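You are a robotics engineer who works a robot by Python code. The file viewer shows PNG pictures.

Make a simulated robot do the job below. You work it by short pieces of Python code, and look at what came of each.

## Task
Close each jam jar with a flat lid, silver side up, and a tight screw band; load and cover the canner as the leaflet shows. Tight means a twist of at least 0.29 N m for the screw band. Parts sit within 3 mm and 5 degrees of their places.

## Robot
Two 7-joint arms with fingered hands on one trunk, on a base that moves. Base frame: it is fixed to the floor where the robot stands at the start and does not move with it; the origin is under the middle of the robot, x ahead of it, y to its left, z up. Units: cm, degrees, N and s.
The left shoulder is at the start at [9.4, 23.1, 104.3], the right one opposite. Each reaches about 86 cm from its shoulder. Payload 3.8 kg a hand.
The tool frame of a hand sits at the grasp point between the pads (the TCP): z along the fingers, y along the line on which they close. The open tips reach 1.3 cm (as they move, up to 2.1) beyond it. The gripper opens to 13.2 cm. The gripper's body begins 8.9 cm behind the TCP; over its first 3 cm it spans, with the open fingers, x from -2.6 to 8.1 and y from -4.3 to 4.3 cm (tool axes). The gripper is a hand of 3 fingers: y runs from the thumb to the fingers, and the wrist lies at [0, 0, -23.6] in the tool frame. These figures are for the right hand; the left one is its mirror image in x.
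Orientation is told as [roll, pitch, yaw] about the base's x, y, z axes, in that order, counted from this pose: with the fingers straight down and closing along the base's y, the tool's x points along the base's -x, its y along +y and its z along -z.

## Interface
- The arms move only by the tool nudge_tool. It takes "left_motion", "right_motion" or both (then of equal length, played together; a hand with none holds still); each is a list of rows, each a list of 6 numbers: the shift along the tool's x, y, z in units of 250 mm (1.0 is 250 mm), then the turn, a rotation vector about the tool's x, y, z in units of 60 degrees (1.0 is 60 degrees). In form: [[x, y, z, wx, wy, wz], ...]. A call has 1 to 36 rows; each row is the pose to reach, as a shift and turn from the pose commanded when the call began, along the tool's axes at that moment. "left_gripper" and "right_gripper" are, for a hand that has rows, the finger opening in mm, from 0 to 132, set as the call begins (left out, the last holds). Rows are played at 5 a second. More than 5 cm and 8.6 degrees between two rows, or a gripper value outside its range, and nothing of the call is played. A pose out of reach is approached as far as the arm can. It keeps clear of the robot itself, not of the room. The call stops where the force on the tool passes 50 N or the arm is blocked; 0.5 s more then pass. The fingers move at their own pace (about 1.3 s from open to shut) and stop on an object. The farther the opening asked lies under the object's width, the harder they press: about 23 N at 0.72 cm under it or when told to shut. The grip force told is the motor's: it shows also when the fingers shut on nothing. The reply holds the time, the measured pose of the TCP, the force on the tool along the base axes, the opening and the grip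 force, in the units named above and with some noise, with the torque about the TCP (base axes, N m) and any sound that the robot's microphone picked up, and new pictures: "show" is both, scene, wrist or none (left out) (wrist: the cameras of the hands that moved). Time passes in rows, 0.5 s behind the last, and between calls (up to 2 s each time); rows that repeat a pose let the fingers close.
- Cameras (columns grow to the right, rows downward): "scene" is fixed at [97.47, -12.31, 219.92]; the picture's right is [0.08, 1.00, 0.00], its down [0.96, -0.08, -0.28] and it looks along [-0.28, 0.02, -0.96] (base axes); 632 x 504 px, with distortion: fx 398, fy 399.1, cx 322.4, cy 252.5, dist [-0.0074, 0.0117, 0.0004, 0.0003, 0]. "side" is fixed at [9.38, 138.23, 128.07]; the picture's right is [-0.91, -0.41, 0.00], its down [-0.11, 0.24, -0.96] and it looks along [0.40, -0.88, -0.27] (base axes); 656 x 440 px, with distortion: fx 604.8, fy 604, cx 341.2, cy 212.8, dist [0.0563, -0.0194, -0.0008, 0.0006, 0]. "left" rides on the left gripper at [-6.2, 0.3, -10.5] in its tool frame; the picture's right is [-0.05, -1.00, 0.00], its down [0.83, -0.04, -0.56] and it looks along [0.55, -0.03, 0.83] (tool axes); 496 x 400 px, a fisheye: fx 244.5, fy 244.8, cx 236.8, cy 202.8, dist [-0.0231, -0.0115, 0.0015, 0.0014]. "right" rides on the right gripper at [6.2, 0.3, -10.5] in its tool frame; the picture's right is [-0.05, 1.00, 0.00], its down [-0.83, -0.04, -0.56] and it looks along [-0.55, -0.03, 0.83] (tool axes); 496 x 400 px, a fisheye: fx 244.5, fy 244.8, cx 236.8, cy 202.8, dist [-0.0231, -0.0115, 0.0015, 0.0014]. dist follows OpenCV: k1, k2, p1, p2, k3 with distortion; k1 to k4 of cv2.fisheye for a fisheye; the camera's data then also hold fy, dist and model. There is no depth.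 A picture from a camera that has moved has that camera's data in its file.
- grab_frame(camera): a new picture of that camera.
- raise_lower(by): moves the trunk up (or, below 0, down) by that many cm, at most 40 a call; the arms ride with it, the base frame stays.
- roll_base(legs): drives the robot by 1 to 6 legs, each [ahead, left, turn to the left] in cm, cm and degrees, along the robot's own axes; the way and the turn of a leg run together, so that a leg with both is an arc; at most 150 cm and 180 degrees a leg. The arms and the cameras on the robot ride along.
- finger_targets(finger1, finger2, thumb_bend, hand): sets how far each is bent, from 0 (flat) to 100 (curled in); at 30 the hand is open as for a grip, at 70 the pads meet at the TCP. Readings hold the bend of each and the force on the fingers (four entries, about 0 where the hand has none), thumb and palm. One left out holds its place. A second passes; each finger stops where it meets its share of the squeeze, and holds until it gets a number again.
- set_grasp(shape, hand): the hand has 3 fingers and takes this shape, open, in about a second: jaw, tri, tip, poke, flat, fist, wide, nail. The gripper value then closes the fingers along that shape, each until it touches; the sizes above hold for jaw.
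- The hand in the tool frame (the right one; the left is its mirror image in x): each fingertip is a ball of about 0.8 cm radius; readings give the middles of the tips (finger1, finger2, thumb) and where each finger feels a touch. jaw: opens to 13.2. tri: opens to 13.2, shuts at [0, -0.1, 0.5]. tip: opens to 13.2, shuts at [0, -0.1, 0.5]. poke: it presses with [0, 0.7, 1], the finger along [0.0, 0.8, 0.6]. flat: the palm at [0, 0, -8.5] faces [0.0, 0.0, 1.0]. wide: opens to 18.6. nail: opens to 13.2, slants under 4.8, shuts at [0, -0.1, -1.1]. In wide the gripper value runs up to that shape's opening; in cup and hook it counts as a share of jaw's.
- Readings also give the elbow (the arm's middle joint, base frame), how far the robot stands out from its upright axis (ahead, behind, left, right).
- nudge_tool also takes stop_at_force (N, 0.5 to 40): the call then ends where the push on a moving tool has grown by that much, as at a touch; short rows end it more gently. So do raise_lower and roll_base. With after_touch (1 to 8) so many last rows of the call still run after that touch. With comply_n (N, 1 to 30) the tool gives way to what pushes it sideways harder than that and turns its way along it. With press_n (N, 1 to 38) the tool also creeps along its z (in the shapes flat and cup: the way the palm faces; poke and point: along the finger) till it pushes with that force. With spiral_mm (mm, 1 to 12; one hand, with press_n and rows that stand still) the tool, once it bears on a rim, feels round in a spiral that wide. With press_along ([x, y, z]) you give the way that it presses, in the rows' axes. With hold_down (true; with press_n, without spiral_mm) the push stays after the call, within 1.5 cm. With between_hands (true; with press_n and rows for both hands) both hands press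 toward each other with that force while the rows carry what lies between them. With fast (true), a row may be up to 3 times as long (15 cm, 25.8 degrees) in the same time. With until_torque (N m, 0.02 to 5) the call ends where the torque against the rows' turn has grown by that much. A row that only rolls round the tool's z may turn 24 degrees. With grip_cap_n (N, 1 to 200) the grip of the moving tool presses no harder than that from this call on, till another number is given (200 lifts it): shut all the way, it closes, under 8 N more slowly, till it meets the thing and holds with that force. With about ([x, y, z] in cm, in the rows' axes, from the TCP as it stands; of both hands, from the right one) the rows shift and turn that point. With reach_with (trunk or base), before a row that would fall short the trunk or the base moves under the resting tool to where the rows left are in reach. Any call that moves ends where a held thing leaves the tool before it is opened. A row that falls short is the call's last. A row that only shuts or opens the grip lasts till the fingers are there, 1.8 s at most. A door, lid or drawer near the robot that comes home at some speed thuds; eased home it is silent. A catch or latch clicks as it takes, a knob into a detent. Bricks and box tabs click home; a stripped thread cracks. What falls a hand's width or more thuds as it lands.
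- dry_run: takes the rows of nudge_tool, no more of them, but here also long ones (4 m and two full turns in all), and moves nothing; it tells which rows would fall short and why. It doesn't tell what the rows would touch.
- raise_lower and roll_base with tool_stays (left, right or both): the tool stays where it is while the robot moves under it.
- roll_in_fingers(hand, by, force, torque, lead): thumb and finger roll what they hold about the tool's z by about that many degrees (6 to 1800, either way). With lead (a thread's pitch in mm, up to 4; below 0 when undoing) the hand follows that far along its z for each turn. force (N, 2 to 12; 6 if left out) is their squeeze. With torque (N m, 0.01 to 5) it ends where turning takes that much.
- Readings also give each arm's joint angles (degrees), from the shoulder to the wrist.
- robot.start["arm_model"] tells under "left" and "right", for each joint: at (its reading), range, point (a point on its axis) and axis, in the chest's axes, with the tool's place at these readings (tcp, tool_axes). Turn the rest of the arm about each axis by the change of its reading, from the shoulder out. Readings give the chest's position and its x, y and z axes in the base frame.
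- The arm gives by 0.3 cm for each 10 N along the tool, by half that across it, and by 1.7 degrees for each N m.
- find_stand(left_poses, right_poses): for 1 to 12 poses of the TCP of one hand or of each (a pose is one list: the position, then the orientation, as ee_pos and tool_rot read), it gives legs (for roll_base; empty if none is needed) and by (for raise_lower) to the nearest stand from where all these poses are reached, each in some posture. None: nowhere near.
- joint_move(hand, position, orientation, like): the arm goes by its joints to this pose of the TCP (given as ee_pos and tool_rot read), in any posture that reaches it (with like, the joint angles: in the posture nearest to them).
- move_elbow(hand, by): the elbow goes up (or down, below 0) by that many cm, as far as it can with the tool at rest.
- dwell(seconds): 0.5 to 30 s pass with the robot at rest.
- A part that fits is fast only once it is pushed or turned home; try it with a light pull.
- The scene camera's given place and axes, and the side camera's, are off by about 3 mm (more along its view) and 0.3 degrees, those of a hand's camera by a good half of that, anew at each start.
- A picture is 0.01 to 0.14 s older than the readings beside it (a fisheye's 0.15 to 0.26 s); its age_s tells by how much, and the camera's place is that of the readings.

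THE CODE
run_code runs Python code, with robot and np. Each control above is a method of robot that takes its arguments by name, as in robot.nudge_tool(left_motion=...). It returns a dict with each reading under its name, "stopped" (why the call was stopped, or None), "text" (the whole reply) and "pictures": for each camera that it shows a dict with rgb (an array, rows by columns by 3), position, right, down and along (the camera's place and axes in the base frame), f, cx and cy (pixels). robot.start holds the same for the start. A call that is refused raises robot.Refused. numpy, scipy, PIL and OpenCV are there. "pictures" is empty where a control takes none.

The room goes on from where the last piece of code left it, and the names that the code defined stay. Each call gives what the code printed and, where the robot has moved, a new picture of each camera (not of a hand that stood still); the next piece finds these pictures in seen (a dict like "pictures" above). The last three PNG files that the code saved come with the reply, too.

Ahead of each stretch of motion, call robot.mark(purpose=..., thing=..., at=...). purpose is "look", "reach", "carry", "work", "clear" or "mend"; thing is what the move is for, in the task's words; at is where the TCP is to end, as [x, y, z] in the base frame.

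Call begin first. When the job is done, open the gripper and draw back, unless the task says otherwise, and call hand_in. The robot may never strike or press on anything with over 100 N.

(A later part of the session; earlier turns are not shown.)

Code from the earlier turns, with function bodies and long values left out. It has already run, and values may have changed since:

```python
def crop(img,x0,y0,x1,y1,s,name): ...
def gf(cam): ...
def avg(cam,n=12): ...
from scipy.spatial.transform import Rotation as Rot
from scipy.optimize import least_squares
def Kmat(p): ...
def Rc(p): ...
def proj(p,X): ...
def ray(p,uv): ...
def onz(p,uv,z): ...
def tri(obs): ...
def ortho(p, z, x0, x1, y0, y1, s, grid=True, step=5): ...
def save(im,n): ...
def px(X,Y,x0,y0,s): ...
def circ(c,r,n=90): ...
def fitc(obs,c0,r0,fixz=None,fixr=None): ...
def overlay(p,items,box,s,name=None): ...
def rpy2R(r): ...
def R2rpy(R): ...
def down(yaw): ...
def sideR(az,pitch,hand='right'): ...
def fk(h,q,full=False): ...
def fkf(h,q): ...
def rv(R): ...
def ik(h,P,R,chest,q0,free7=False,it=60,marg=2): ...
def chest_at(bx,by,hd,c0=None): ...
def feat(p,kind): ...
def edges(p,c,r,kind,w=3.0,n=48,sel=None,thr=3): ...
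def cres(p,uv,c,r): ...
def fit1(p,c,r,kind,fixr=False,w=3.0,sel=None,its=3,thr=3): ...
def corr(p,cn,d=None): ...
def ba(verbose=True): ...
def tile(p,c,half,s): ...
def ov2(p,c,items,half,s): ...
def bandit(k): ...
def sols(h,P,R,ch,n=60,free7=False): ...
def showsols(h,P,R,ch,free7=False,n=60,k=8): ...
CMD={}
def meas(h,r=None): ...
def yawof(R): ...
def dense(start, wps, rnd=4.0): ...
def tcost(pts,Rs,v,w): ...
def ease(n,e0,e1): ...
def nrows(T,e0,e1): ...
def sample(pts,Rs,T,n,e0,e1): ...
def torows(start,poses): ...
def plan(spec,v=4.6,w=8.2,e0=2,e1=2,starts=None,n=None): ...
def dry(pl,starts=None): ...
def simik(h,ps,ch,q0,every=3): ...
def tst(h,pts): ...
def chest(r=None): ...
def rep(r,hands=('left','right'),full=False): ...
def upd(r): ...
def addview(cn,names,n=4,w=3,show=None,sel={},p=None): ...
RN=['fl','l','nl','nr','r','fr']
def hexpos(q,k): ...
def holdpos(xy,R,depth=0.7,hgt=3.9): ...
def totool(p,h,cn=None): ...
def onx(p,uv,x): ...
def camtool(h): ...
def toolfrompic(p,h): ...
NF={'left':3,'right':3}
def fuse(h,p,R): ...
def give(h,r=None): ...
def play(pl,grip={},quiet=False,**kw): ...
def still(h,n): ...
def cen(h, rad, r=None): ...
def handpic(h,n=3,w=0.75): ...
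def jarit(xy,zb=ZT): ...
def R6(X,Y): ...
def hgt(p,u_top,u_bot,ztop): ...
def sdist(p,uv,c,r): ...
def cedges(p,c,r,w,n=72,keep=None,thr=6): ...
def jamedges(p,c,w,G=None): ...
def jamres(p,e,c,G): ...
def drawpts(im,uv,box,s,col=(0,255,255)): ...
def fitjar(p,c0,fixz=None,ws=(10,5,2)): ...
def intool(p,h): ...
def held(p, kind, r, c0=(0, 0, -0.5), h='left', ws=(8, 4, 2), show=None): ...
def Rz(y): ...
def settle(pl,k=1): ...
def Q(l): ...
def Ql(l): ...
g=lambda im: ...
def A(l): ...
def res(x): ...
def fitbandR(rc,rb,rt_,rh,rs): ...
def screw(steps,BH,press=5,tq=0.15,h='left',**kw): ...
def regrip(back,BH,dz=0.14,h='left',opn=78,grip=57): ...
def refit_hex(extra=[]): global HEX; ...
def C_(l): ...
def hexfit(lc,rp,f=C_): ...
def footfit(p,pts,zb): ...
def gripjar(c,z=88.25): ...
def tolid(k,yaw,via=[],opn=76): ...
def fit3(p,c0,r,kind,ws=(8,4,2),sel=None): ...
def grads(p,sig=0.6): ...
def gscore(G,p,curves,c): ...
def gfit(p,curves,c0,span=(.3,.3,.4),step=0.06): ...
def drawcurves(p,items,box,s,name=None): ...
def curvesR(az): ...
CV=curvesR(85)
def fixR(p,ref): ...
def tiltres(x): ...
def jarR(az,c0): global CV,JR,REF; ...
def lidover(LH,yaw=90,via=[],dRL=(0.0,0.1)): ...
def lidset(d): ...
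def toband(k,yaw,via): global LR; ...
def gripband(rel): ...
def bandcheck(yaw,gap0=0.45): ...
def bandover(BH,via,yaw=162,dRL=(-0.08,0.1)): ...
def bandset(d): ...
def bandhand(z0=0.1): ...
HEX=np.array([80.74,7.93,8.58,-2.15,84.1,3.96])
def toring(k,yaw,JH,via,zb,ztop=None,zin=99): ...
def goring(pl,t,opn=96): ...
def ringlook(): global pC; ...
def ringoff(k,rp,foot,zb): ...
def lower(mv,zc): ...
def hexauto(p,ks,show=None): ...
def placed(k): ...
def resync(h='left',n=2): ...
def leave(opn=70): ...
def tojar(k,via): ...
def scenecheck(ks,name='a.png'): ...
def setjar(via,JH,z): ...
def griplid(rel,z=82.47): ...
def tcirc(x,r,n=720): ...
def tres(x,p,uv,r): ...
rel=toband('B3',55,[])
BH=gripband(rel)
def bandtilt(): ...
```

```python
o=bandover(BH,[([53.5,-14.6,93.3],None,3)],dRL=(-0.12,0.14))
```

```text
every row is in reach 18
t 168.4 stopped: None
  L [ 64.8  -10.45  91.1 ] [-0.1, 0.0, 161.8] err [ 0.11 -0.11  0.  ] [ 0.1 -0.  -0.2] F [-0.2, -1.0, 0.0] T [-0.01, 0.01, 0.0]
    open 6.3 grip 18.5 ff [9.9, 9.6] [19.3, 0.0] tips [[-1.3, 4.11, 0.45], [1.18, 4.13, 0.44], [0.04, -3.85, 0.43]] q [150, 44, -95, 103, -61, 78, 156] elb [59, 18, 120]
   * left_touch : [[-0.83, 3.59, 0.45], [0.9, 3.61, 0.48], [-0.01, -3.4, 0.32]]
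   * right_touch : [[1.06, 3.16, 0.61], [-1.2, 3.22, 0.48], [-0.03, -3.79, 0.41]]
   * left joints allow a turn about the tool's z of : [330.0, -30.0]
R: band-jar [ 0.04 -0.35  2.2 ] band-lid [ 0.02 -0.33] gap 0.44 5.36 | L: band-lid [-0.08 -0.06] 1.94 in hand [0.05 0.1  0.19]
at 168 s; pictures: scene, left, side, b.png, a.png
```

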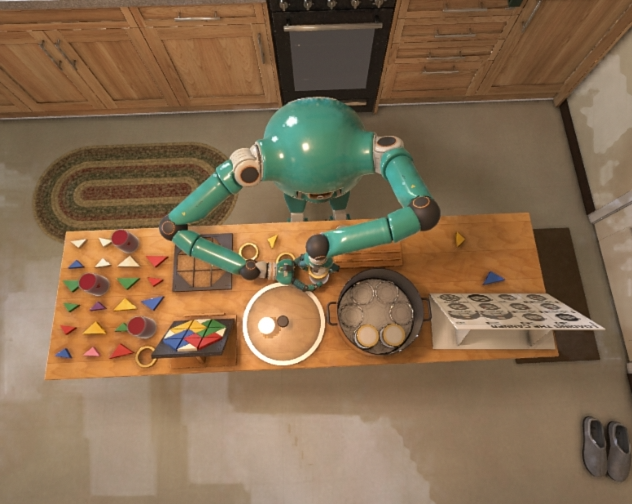

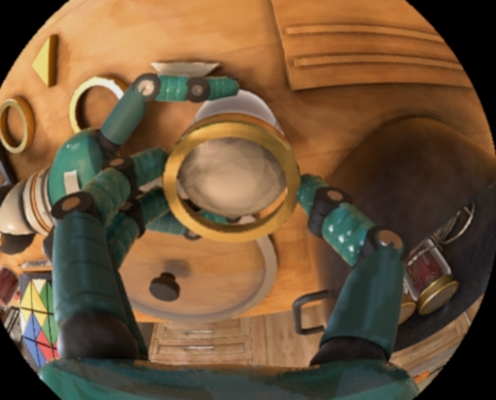

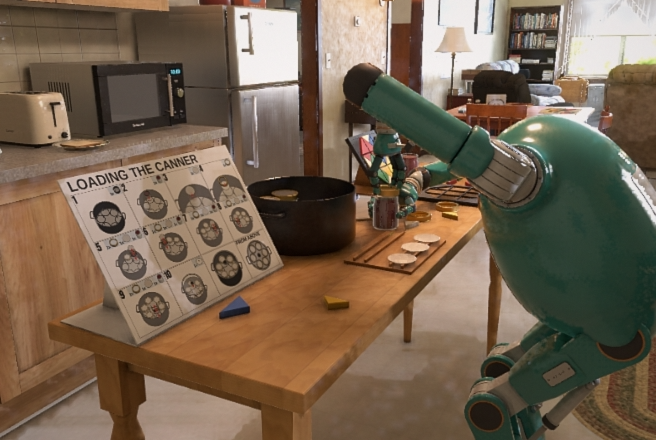

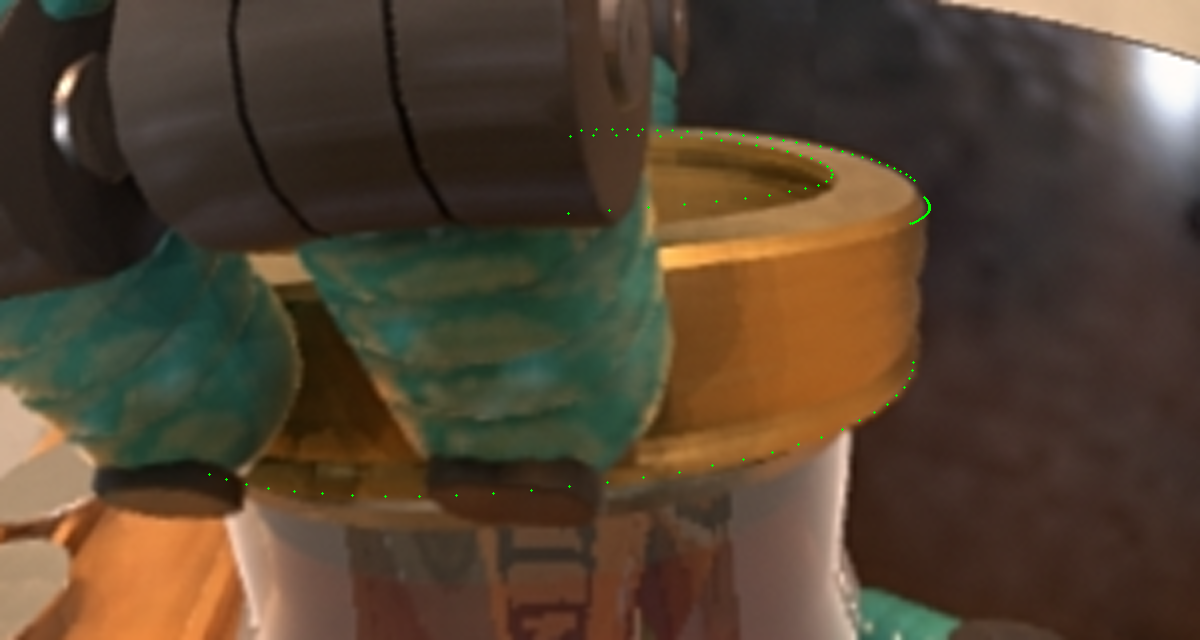

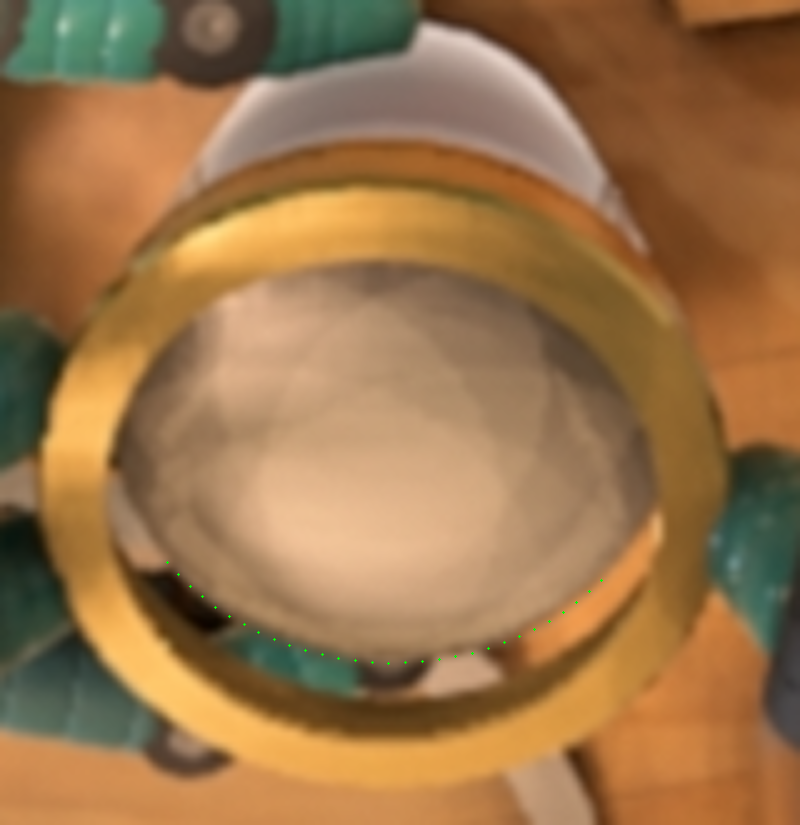

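```python
def untilt(p,c,w):
    Rm=Rot.from_rotvec(-np.radians(w)).as_matrix(); q=dict(p); q['position']=c+Rm@(p['position']-c)
    for k in('right','down','along'): q[k]=Rm@p[k]
    return q
a=fixR(avg('right',6),REF); bt=bandtilt(); w_=Rz(162)@np.r_[bt[3:],0]; c_=JR+[0,0,2.2]
for sc in(0,1,1.5):
    q=untilt(a,c_,w_*sc); f=gfit(q,CV['band'],c_,span=(.3,.42,.3)); f2=gfit(q,CV['band'],c_+[0,-0.07,0],span=(.3,0,.3),step=.03); print(sc,f[0]-JR,f[1],'| y fixed',f2[0]-JR,f2[1])
q=untilt(a,c_,w_); f2=gfit(q,CV['band'],c_+[0,-0.07,0],span=(.3,0,.3),step=.03)
drawcurves(q,[(CV['band'],f2[0],(0,255,0))],(130,20,340,145),7,'b.png')
p=handpic('left',w=1.0); ql=intool(p,'left'); cv=[(0,3.24,105,255,1)]
for z in(-1.85,-2.0,-2.15):
    fl=gfit(ql,cv,[bt[0],bt[1],z],span=(.3,.4,0),step=0.04); print(z,(Rz(162)@(bt[:3]-fl[0]))[:2],fl[1])
print(LR-JR, CMD['left'][0])
```

```text
band level fit [0.05 0.1  0.18] tilt fit [ 0.06  0.11  0.2  -0.89 -0.19] 0.25
0 [-0.05 -0.5   2.23] 5.42 | y fixed [ 0.17 -0.07  2.05] 5.14
1 [ 0.13 -0.19  2.13] 5.78 | y fixed [ 0.19 -0.07  2.11] 5.6
1.5 [ 0.13 -0.18  2.14] 5.99 | y fixed [ 0.18 -0.07  2.11] 5.86
-1.85 [ 0.04 -0.1 ] 1.94
-2.0 [-0.08 -0.07] 1.94
-2.15 [-0.22 -0.02] 1.91
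[ 0.03 -0.03  0.01] [ 64.71 -10.36  91.1 ]
at 168 s; pictures: b.png
```

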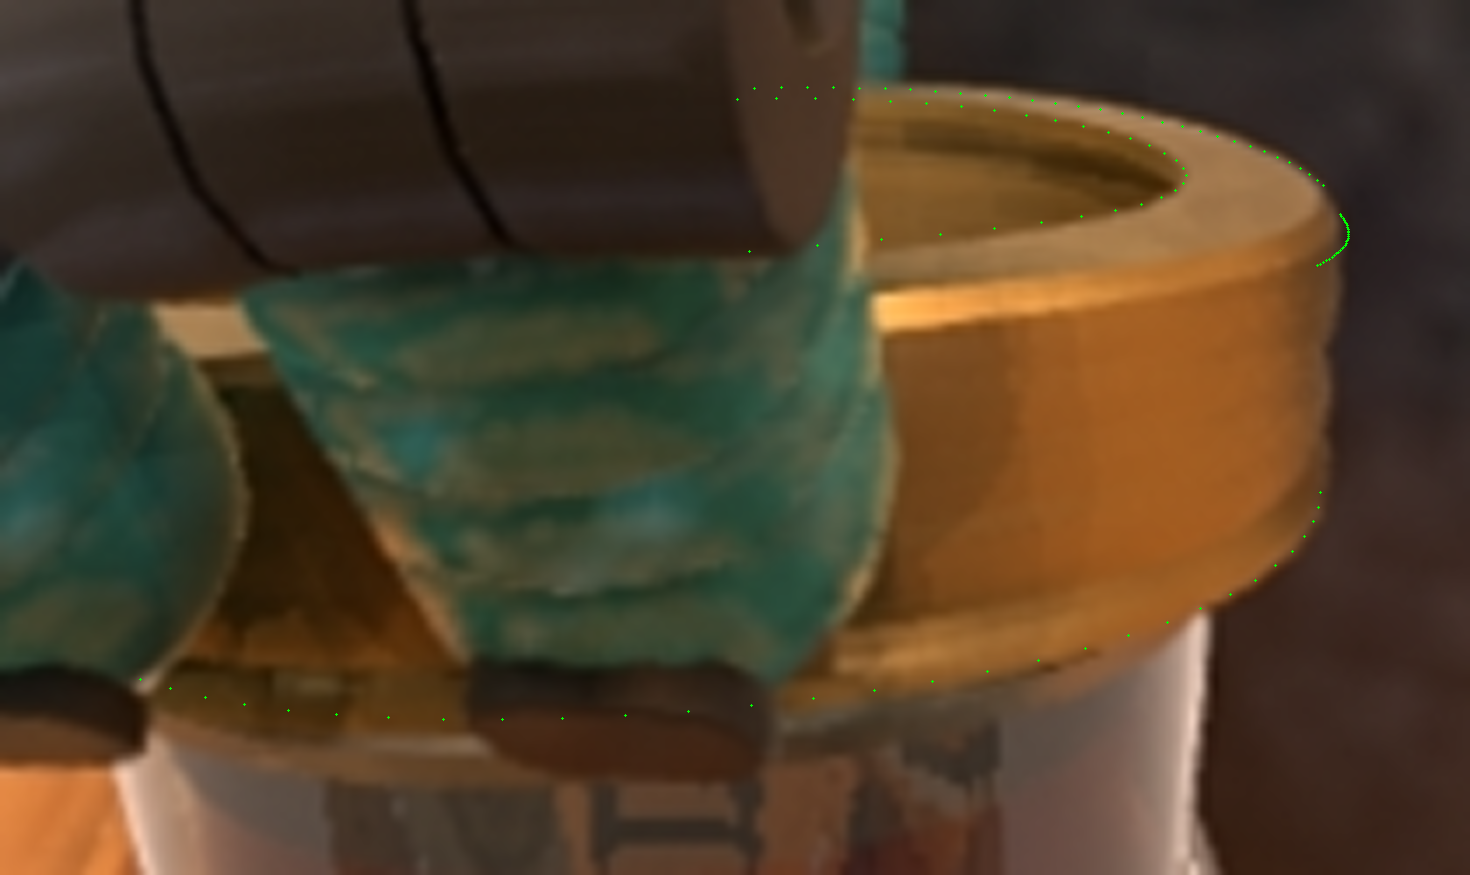

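```python
d=bandset([-0.11,0.13])
```

```text
t 170.2 stopped: None
  L [ 64.77 -10.38  90.14] [0.5, 0.2, 161.9] err [ 0.13 -0.13 -0.85] [-0.6 -0.  -0.1] F [0.1, -0.9, 5.6] T [-0.32, 0.11, 0.01]
    open 6.29 grip 18.6 ff [11.0, 9.4] [19.4, 0.1] tips [[-1.3, 4.11, 0.45], [1.18, 4.13, 0.44], [-0.04, -3.98, 0.39]] q [149, 44, -96, 104, -62, 76, 156] elb [59, 19, 119]
   * left_mean force : [-0.03, -0.6, 0.99]
   * left_touch : [[-0.9, 3.66, 0.47], [1.05, 3.64, 0.51], [-0.01, -3.43, 0.34]]
   * right_mean force : [0.21, -0.16, -0.37]
   * right_touch : [[1.06, 3.03, 0.58], [-1.23, 3.15, 0.41], [0.04, -3.64, 0.42]]
   * left joints allow a turn about the tool's z of : [330.0, -30.0]
band-jar [-0.   -0.08  1.11] 5.66
at 170 s; pictures: scene, left, side, b.png
```

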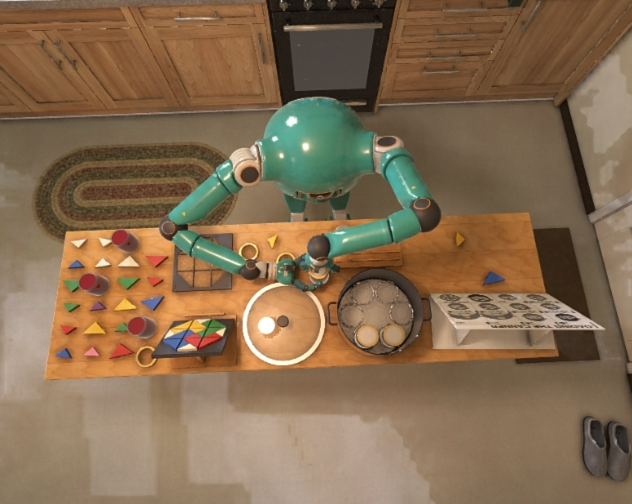

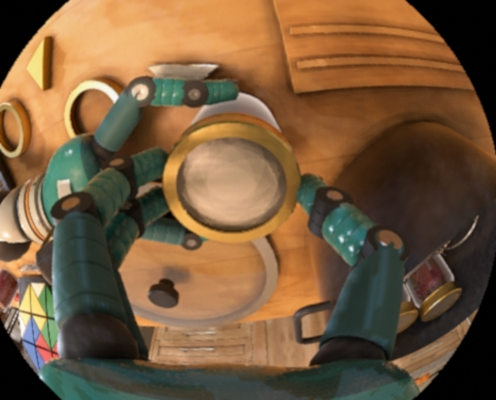

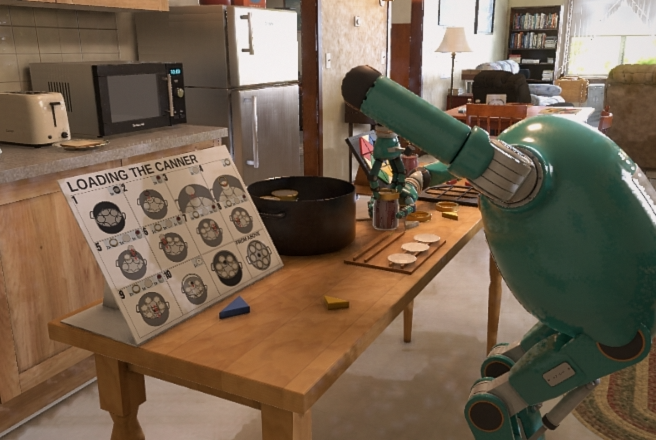

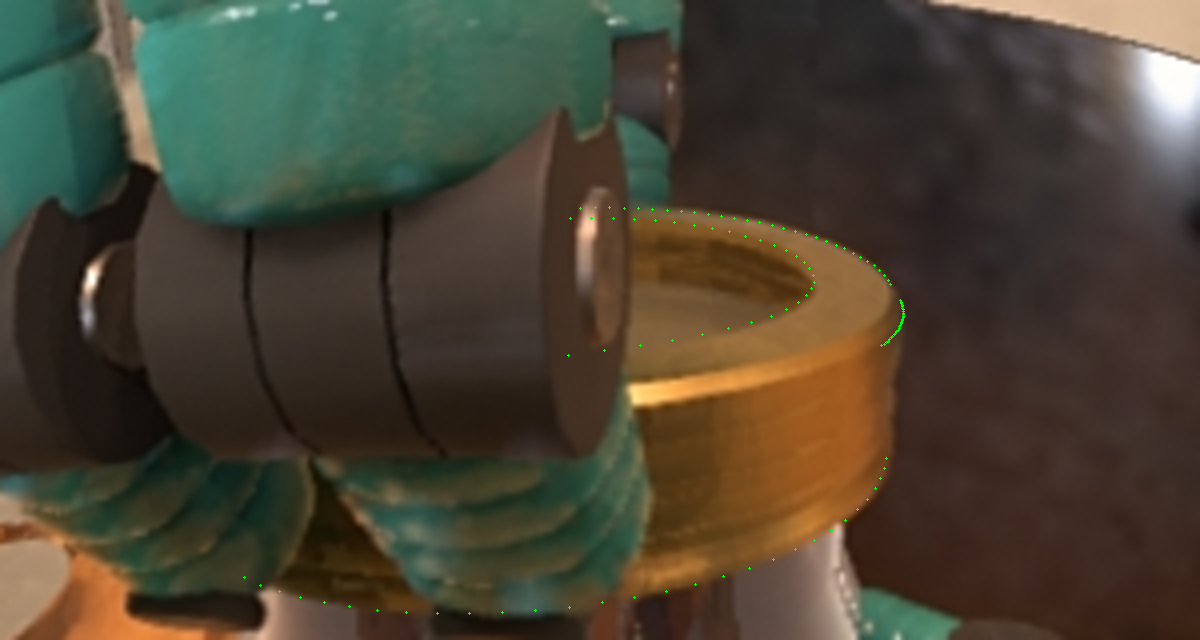

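```python
robot.mark(purpose='work',thing='screw band',at=[64.7,-10.5,89.6])
BH=o[2]
r=screw([8,16]+[20]*14+[12,6],BH,press=5,tq=0.25)
a=fixR(handpic('right'),REF); crop(a['rgb'],90,0,390,160,4,'b.png')
```

```text
turned 322.1
t 174.3 stopped: None
  L [ 64.55 -10.48  89.46] [0.5, -0.2, -160.1] err [-0.15 -0.15  0.12] [-0.6  0.  -0.1] F [0.0, -2.6, 4.0] T [-0.23, -0.11, 0.04]
    open 6.3 grip 18.7 ff [10.8, 10.3] [18.7, 0.0] tips [[-1.25, 3.97, 0.46], [1.24, 4.04, 0.53], [-0.04, -3.98, 0.39]] q [122, 38, -61, 104, -82, 103, -156] elb [64, 19, 106]
  R [ 65.   -10.64  83.95] [0.1, 78.0, -95.0] err [ 0.01  0.04 -0.01] [-0.   0.  -0.1] F [0.1, 0.6, 1.1] T [0.02, 0.01, -0.07]
    open 6.27 grip 18.7 ff [8.6, 9.1] [17.8, 0.0] tips [[1.16, 3.69, 0.5], [-1.31, 3.71, 0.49], [-0.03, -4.36, 0.42]] q [64, 75, -48, 124, 141, -22, 16] elb [47, -59, 93]
   * left_touch : [[-0.9, 3.47, 0.47], [1.0, 3.68, 0.48], [0.01, -3.36, 0.23]]
   * right_touch : [[1.15, 3.1, 0.49], [-1.21, 3.06, 0.54], [-0.01, -3.79, 0.37]]
   * left joints allow a turn about the tool's z of : [10.0, -350.0]
[]
at 174 s; pictures: scene, left, side, b.png
```

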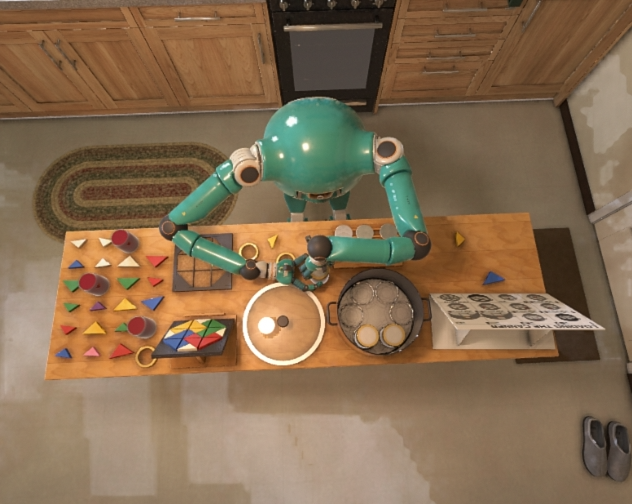

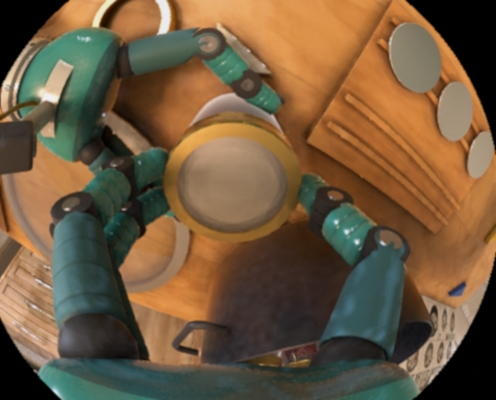

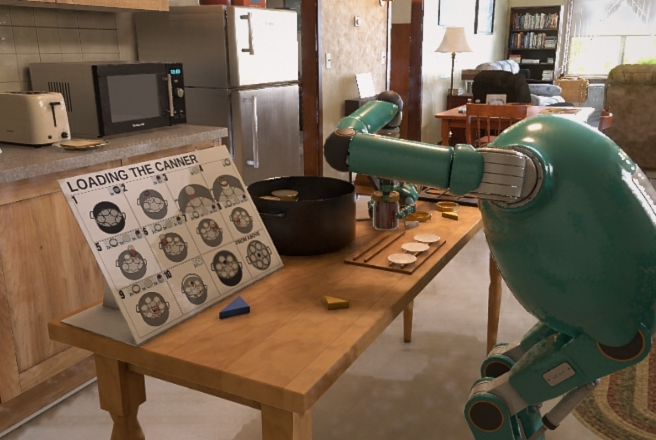

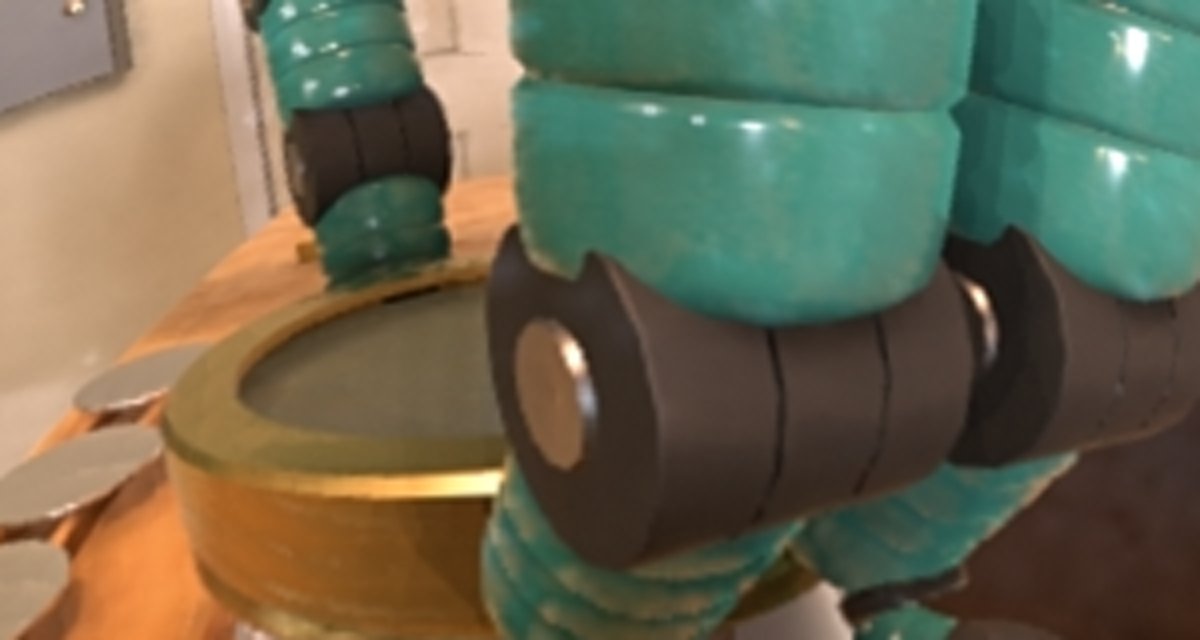

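```python
r=regrip(195,[0,0.07,0],dz=0.42); BH=bandhand()
```

```text
t 178.2 stopped: None
  L [ 64.72 -10.34  89.37] [0.1, 0.1, 35.2] err [-0.04  0.12  0.03] [0.  0.1 0.2] F [0.0, 0.5, 0.0] T [0.03, -0.02, -0.01]
    open 7.78 grip 0.1 ff [0.0, 0.1] [0.0, 0.0] tips [[-1.3, 4.65, 0.51], [1.25, 4.68, 0.5], [0.0, -4.75, 0.44]] q [136, 43, -80, 104, -72, 88, 35] elb [62, 20, 113]
   * right_touch : [[1.02, 3.11, 0.52], [-1.22, 3.07, 0.52], [0.06, -3.86, 0.4]]
   * left joints allow a turn about the tool's z of : [210.0, -150.0]
t 179.3 stopped: None
  L [ 64.77 -10.48  89.79] [0.0, 0.3, 34.8] err [ 0.01 -0.02  0.03] [-0.2  0.3 -0.2] F [2.1, -1.0, -0.2] T [0.02, 0.02, 0.02]
    open 6.35 grip 23.3 ff [7.3, 7.4] [15.8, 0.1] tips [[-1.25, 3.93, 0.46], [1.3, 3.95, 0.47], [0.02, -4.1, 0.4]] q [136, 43, -79, 103, -71, 88, 35] elb [62, 20, 113]
   * left_mean force : [0.69, -0.62, -0.32]
   * left_touch : [[-1.04, 3.34, 0.5], [1.11, 3.53, 0.44], [0.04, -3.52, 0.39]]
   * right_mean force : [0.06, -0.02, 0.04]
   * right_touch : [[1.13, 3.07, 0.5], [-1.23, 3.16, 0.5], [0.04, -3.82, 0.39]]
   * left joints allow a turn about the tool's z of : [210.0, -150.0]
band in hand (array([-0.  , -0.17, -0.09]), np.float64(5.84))
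at 179 s; pictures: scene, left, side, a.png
```

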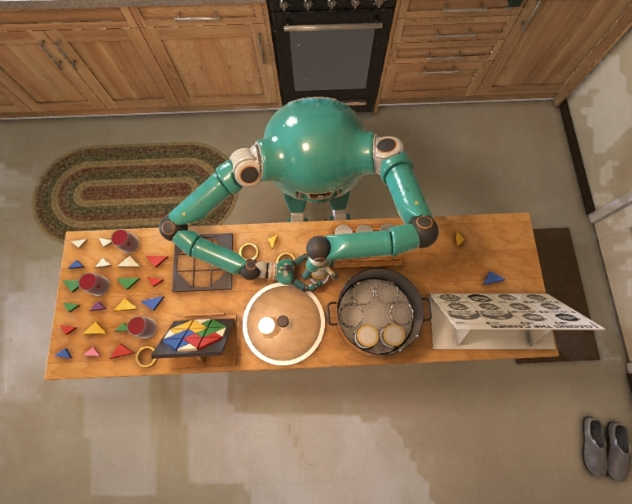

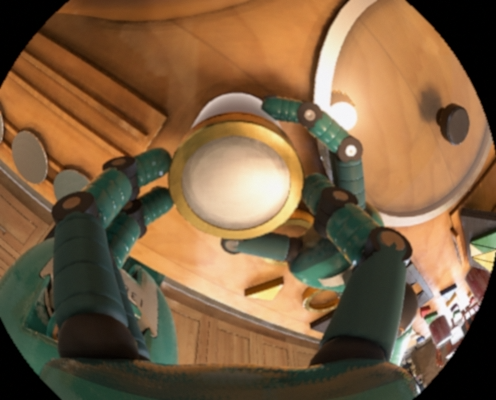

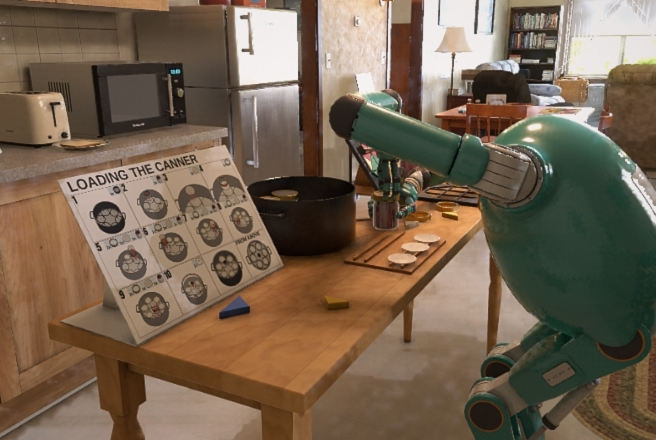

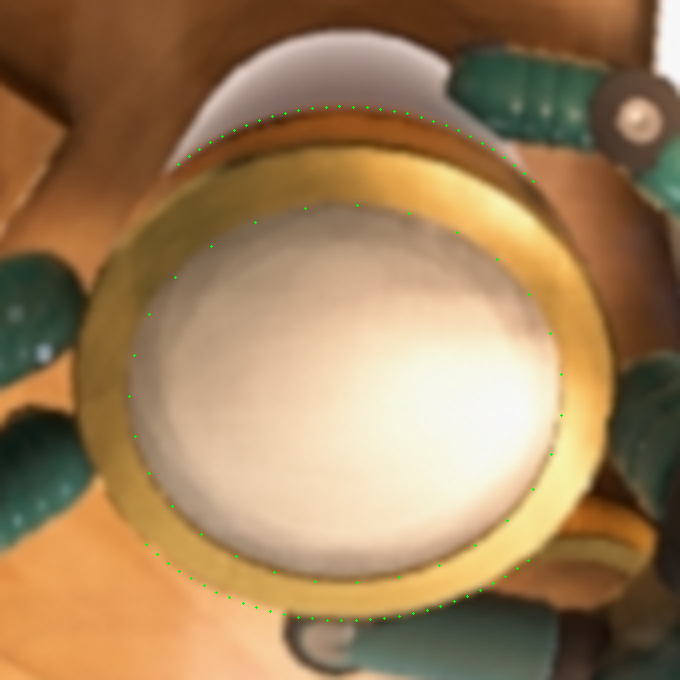

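```python
r=screw([5,9]+[10]*9+[8,7,6,5]+[3]*18,BH,press=4,tq=0.36); print(r['text'][:300])
```

```text
turned 141.3
t 183.9 stopped: stopped in row 20 (left hand): the torque grew by the amount asked; the commanded pose is now the measured one
  L [ 64.77 -10.53  89.5 ] [0.2, -0.2, -106.3] err [-0.24  0.12  0.07] [-0.2 -0.2  0.3] F [-1.5, 0.7, 2.2] T [0.03, -0.04, 0.19]
    open 6.29 grip 18.9 ff [8.4, 9.8] [19.4, 0.1] tips [[-1.22, 3.82, 0.48], [1.15, 3.9, 0.45], [-0.04, -4.18, 0.4]] q [126, 39, -66, 103, -79, 99, -103] elb [64, 19, 108]
  R [ 64.98 -10.7   83.95] [0.0, 78.1, -95.8] err [-0.01 -0.02 -0.01] [ 0.1  0.1 -0.8] F [1.0, 0.6, -0.1] T [-0.02, 0.0, -0.22]
    open 6.27 grip 17.2 ff [9.1, 8.9] [17.4, 0.1] tips [[1.16, 3.69, 0.5], [-1.31, 3.71, 0.49], [0.0, -4.3, 0.41]] q [64, 75, -48, 125, 141, -21, 16] elb [47, -59, 93]
   * left_touch : [[-1.01, 3.28, 0.51], [1.12, 3.37, 0.47], [0.11, -3.54, 0.46]]
   * right_touch : [[1.11, 3.06, 0.54], [-1.22, 3.15, 0.46], [-0.04, -3.8, 0.42]]
   * left joints allow a turn about the tool's z of : [70.0, -300.0]
['stopped in row 20 (left hand): the torque grew by the amount asked; the commanded pose is now the measured one']
time_s: 183.9
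left_ee_pos: [64.77, -10.53, 89.5]
left_tool_rot: [0.2, -0.2, -106.3]
left_wrist_force: [-1.5, 0.7, 2.2]
left_wrist_torque: [0.03, -0.04, 0.19]
left_opening: 6.29
left_finger_force: 18.9
left_shape: jaw
left_bend: [52.0, 51.0, 50.0]
left_finger forces: [8.4, 9.8, 0.0, 0.0, 19.4, 0.1]
l
at 184 s; pictures: scene, left, side
```

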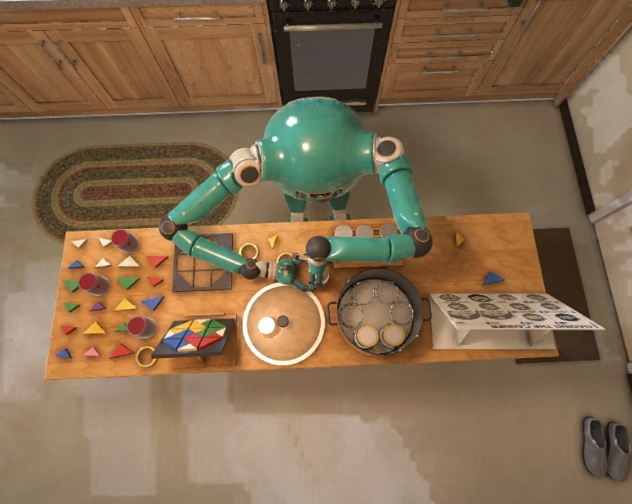

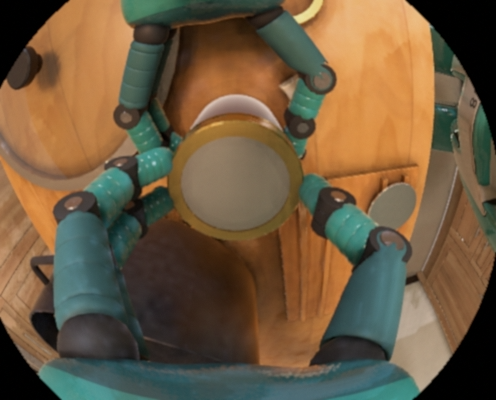

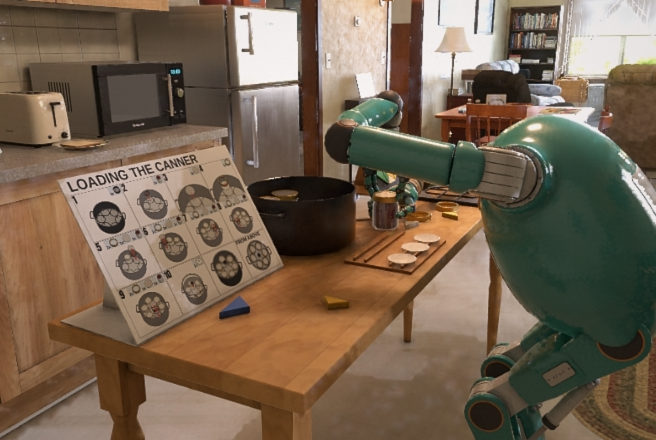

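```python
def after_stop(h):
    p,R=meas(h); CMD[h]=(p-give(h),R); NF[h]=1
after_stop('left'); after_stop('right')
r=screw([1,1,0],BH,press=None,tq=None)
```

```text
turned 1.6
t 184.6 stopped: None
  L [ 64.77 -10.51  89.51] [0.4, -0.1, -107.9] err [-0.02  0.04 -0.01] [ 0.  -0.2  0.4] F [0.7, 1.0, -0.3] T [0.01, -0.04, 0.36]
    open 6.29 grip 19.0 ff [8.3, 10.0] [19.2, 0.0] tips [[-1.22, 3.82, 0.48], [1.15, 3.9, 0.45], [-0.04, -4.18, 0.4]] q [126, 40, -66, 104, -80, 99, -104] elb [64, 19, 108]
  R [ 65.02 -10.69  83.95] [0.1, 77.9, -96.0] err [ 0.06  0.03 -0.  ] [-0.2 -0.  -0.3] F [0.2, 0.5, 1.5] T [0.0, 0.02, -0.33]
    open 6.28 grip 18.3 ff [8.9, 9.1] [17.5, 0.0] tips [[1.16, 3.69, 0.5], [-1.26, 3.66, 0.52], [0.02, -4.38, 0.41]] q [64, 75, -48, 125, 141, -21, 16] elb [47, -59, 93]
   * left_touch : [[-1.02, 3.27, 0.51], [1.05, 3.41, 0.5], [0.14, -3.59, 0.45]]
   * right_touch : [[1.15, 3.05, 0.51], [-1.21, 3.13, 0.49], [0.01, -3.79, 0.35]]
   * left joints allow a turn about the tool's z of : [60.0, -300.0]
[]
at 185 s; pictures: scene, side
```

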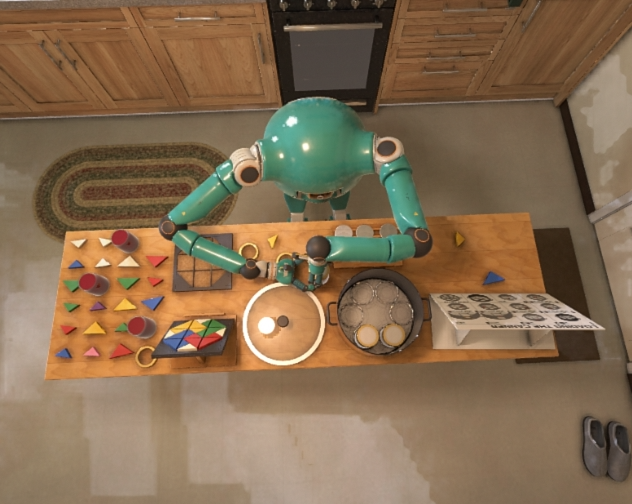

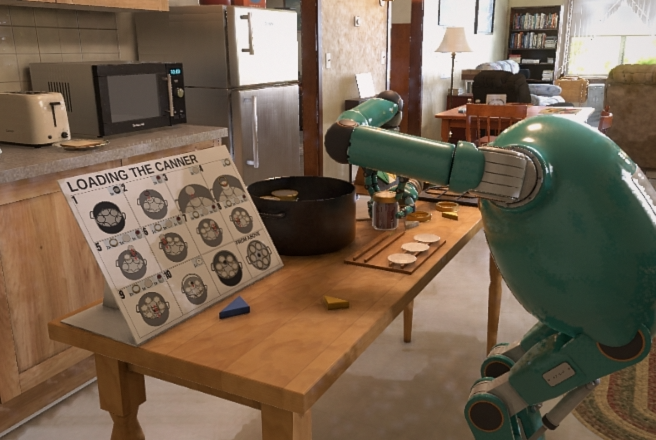

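```python
r=screw([1.3,0],BH,press=None,tq=None); BH=bandhand(0)
```

```text
turned 0.7
t 185.2 stopped: None
  L [ 64.77 -10.5   89.51] [0.3, 0.0, -109.0] err [-0.02  0.05  0.02] [ 0.1 -0.1  0.6] F [-0.5, -0.9, 0.6] T [0.0, -0.05, 0.47]
    open 6.29 grip 18.9 ff [8.1, 9.9] [19.4, 0.1] tips [[-1.22, 3.82, 0.48], [1.15, 3.9, 0.45], [-0.04, -4.18, 0.4]] q [125, 39, -66, 103, -80, 99, -106] elb [63, 19, 108]
  R [ 65.03 -10.68  83.95] [0.0, 78.0, -96.2] err [ 0.07  0.04 -0.  ] [-0.1  0.  -0.4] F [0.6, 0.7, 0.1] T [0.0, -0.01, -0.44]
    open 6.29 grip 18.6 ff [9.0, 9.1] [17.5, 0.0] tips [[1.16, 3.69, 0.5], [-1.26, 3.66, 0.52], [0.02, -4.38, 0.41]] q [64, 75, -48, 125, 141, -21, 16] elb [47, -59, 93]
   * left_touch : [[-1.02, 3.27, 0.44], [1.14, 3.42, 0.52], [0.1, -3.58, 0.4]]
   * right_touch : [[1.05, 3.12, 0.44], [-1.2, 3.03, 0.44], [-0.01, -3.74, 0.38]]
   * left joints allow a turn about the tool's z of : [60.0, -300.0]
[]
band in hand (array([-0.02, -0.1 , -0.14]), np.float64(5.49))
at 185 s; pictures: scene, side, a.png
```

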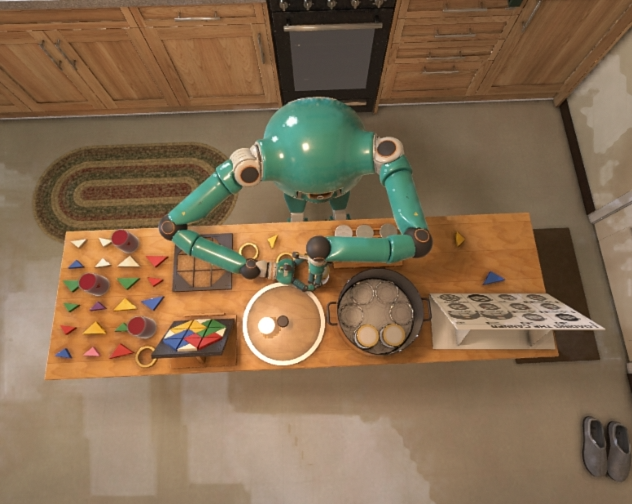

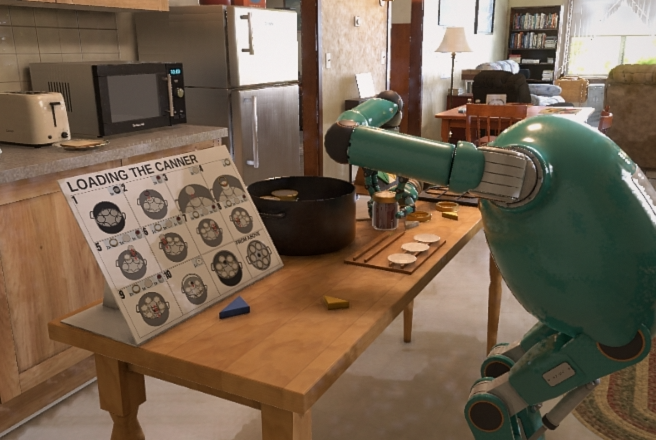

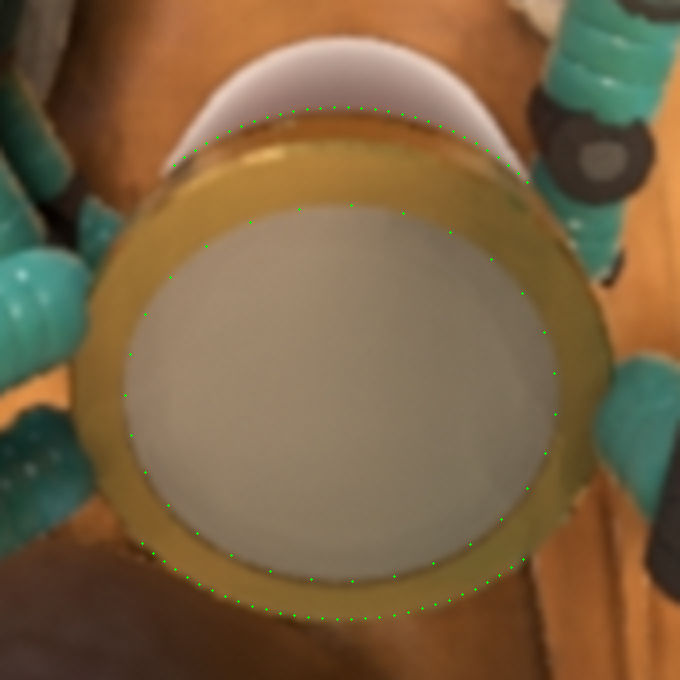

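```python
zb=9.55
pl,t=toring('l',-76,BH,[([80.0,14.3,105.2],None,5)],zb,zin=100)
print(t)
for p,R in pl['left']: print(p.round(1),round(yawof(R)),end=' | ')
```

```text
every row is in reach 17
[81.17 16.5  84.24]
[ 64.8 -10.5  90.8] -110 | [ 64.8 -10.5  93.4] -109 | [ 64.9 -10.4  97.4] -106 | [ 65.  -10.3 101.3] -103 | [ 65.8  -9.  104.7] -100 | [ 67.8  -5.8 105.3] -97 | [ 69.9  -2.4 105.3] -94 | [ 71.9   1.  105.3] -92 | [ 73.9   4.3 105.3] -89 | [ 76.    7.7 105.2] -86 | [ 78.   11.1 105.2] -83 | [ 79.9  14.3 104.1] -80 | [ 80.9  16.  100.8] -77 | [81.2 16.5 97.9] -76 | [81.2 16.5 95.9] -76 | [81.2 16.5 94.9] -76 | [81.2 16.5 94.9] -76 |
at 185 s; pictures: scene, side
```

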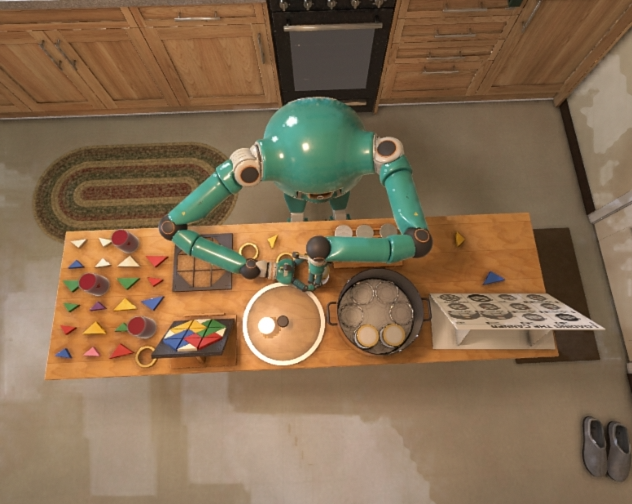

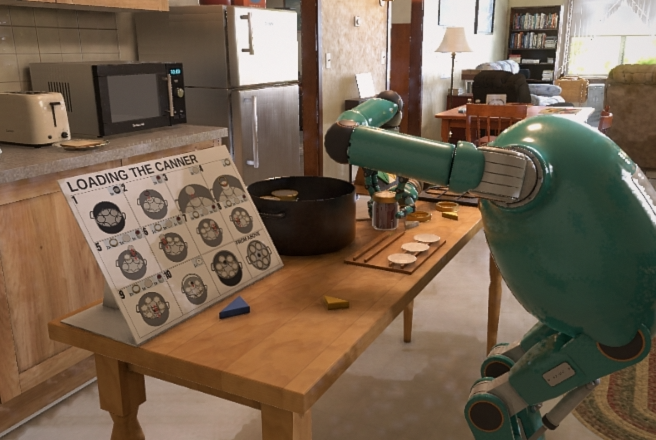

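```python
lc=goring(pl,t); d=hexauto(pC,RN,'b.png'); print(d); b=bandhand(0)
P_,R_=pC['tool']; print('band - ring',P_+R_@(b*[-1,1,-1])-hexpos(HEX,'l')-d[0]); ringlook()
```

```text
t 190.5 stopped: None
  L [81.26 16.27 95.04] [0.0, -0.1, -76.7] err [ 0.09 -0.23  0.09] [ 0.   0.2 -0.7] F [0.2, -0.3, -3.7] T [-0.01, 0.02, -0.02]
    open 6.27 grip 19.1 ff [8.3, 9.6] [17.4, 0.1] tips [[-1.22, 3.82, 0.48], [1.2, 3.98, 0.59], [-0.04, -4.07, 0.4]] q [134, 68, -86, 78, -72, 98, -127] elb [57, 33, 114]
   * left_touch : [[-0.98, 3.38, 0.5], [1.06, 3.42, 0.58], [0.08, -3.48, 0.46]]
   * left joints allow a turn about the tool's z of : [40.0, -310.0]
tool [81.29 16.36 94.92]
(array([-0.03,  0.11, -0.12]), np.float64(0.88), 381)
band in hand (array([-0.06, -0.07, -0.23]), np.float64(5.97))
band - ring [ 0.18 -0.21 10.72]
tool [81.29 16.36 94.92]
at 191 s; pictures: scene, right, left, side, b.png, a.png
```

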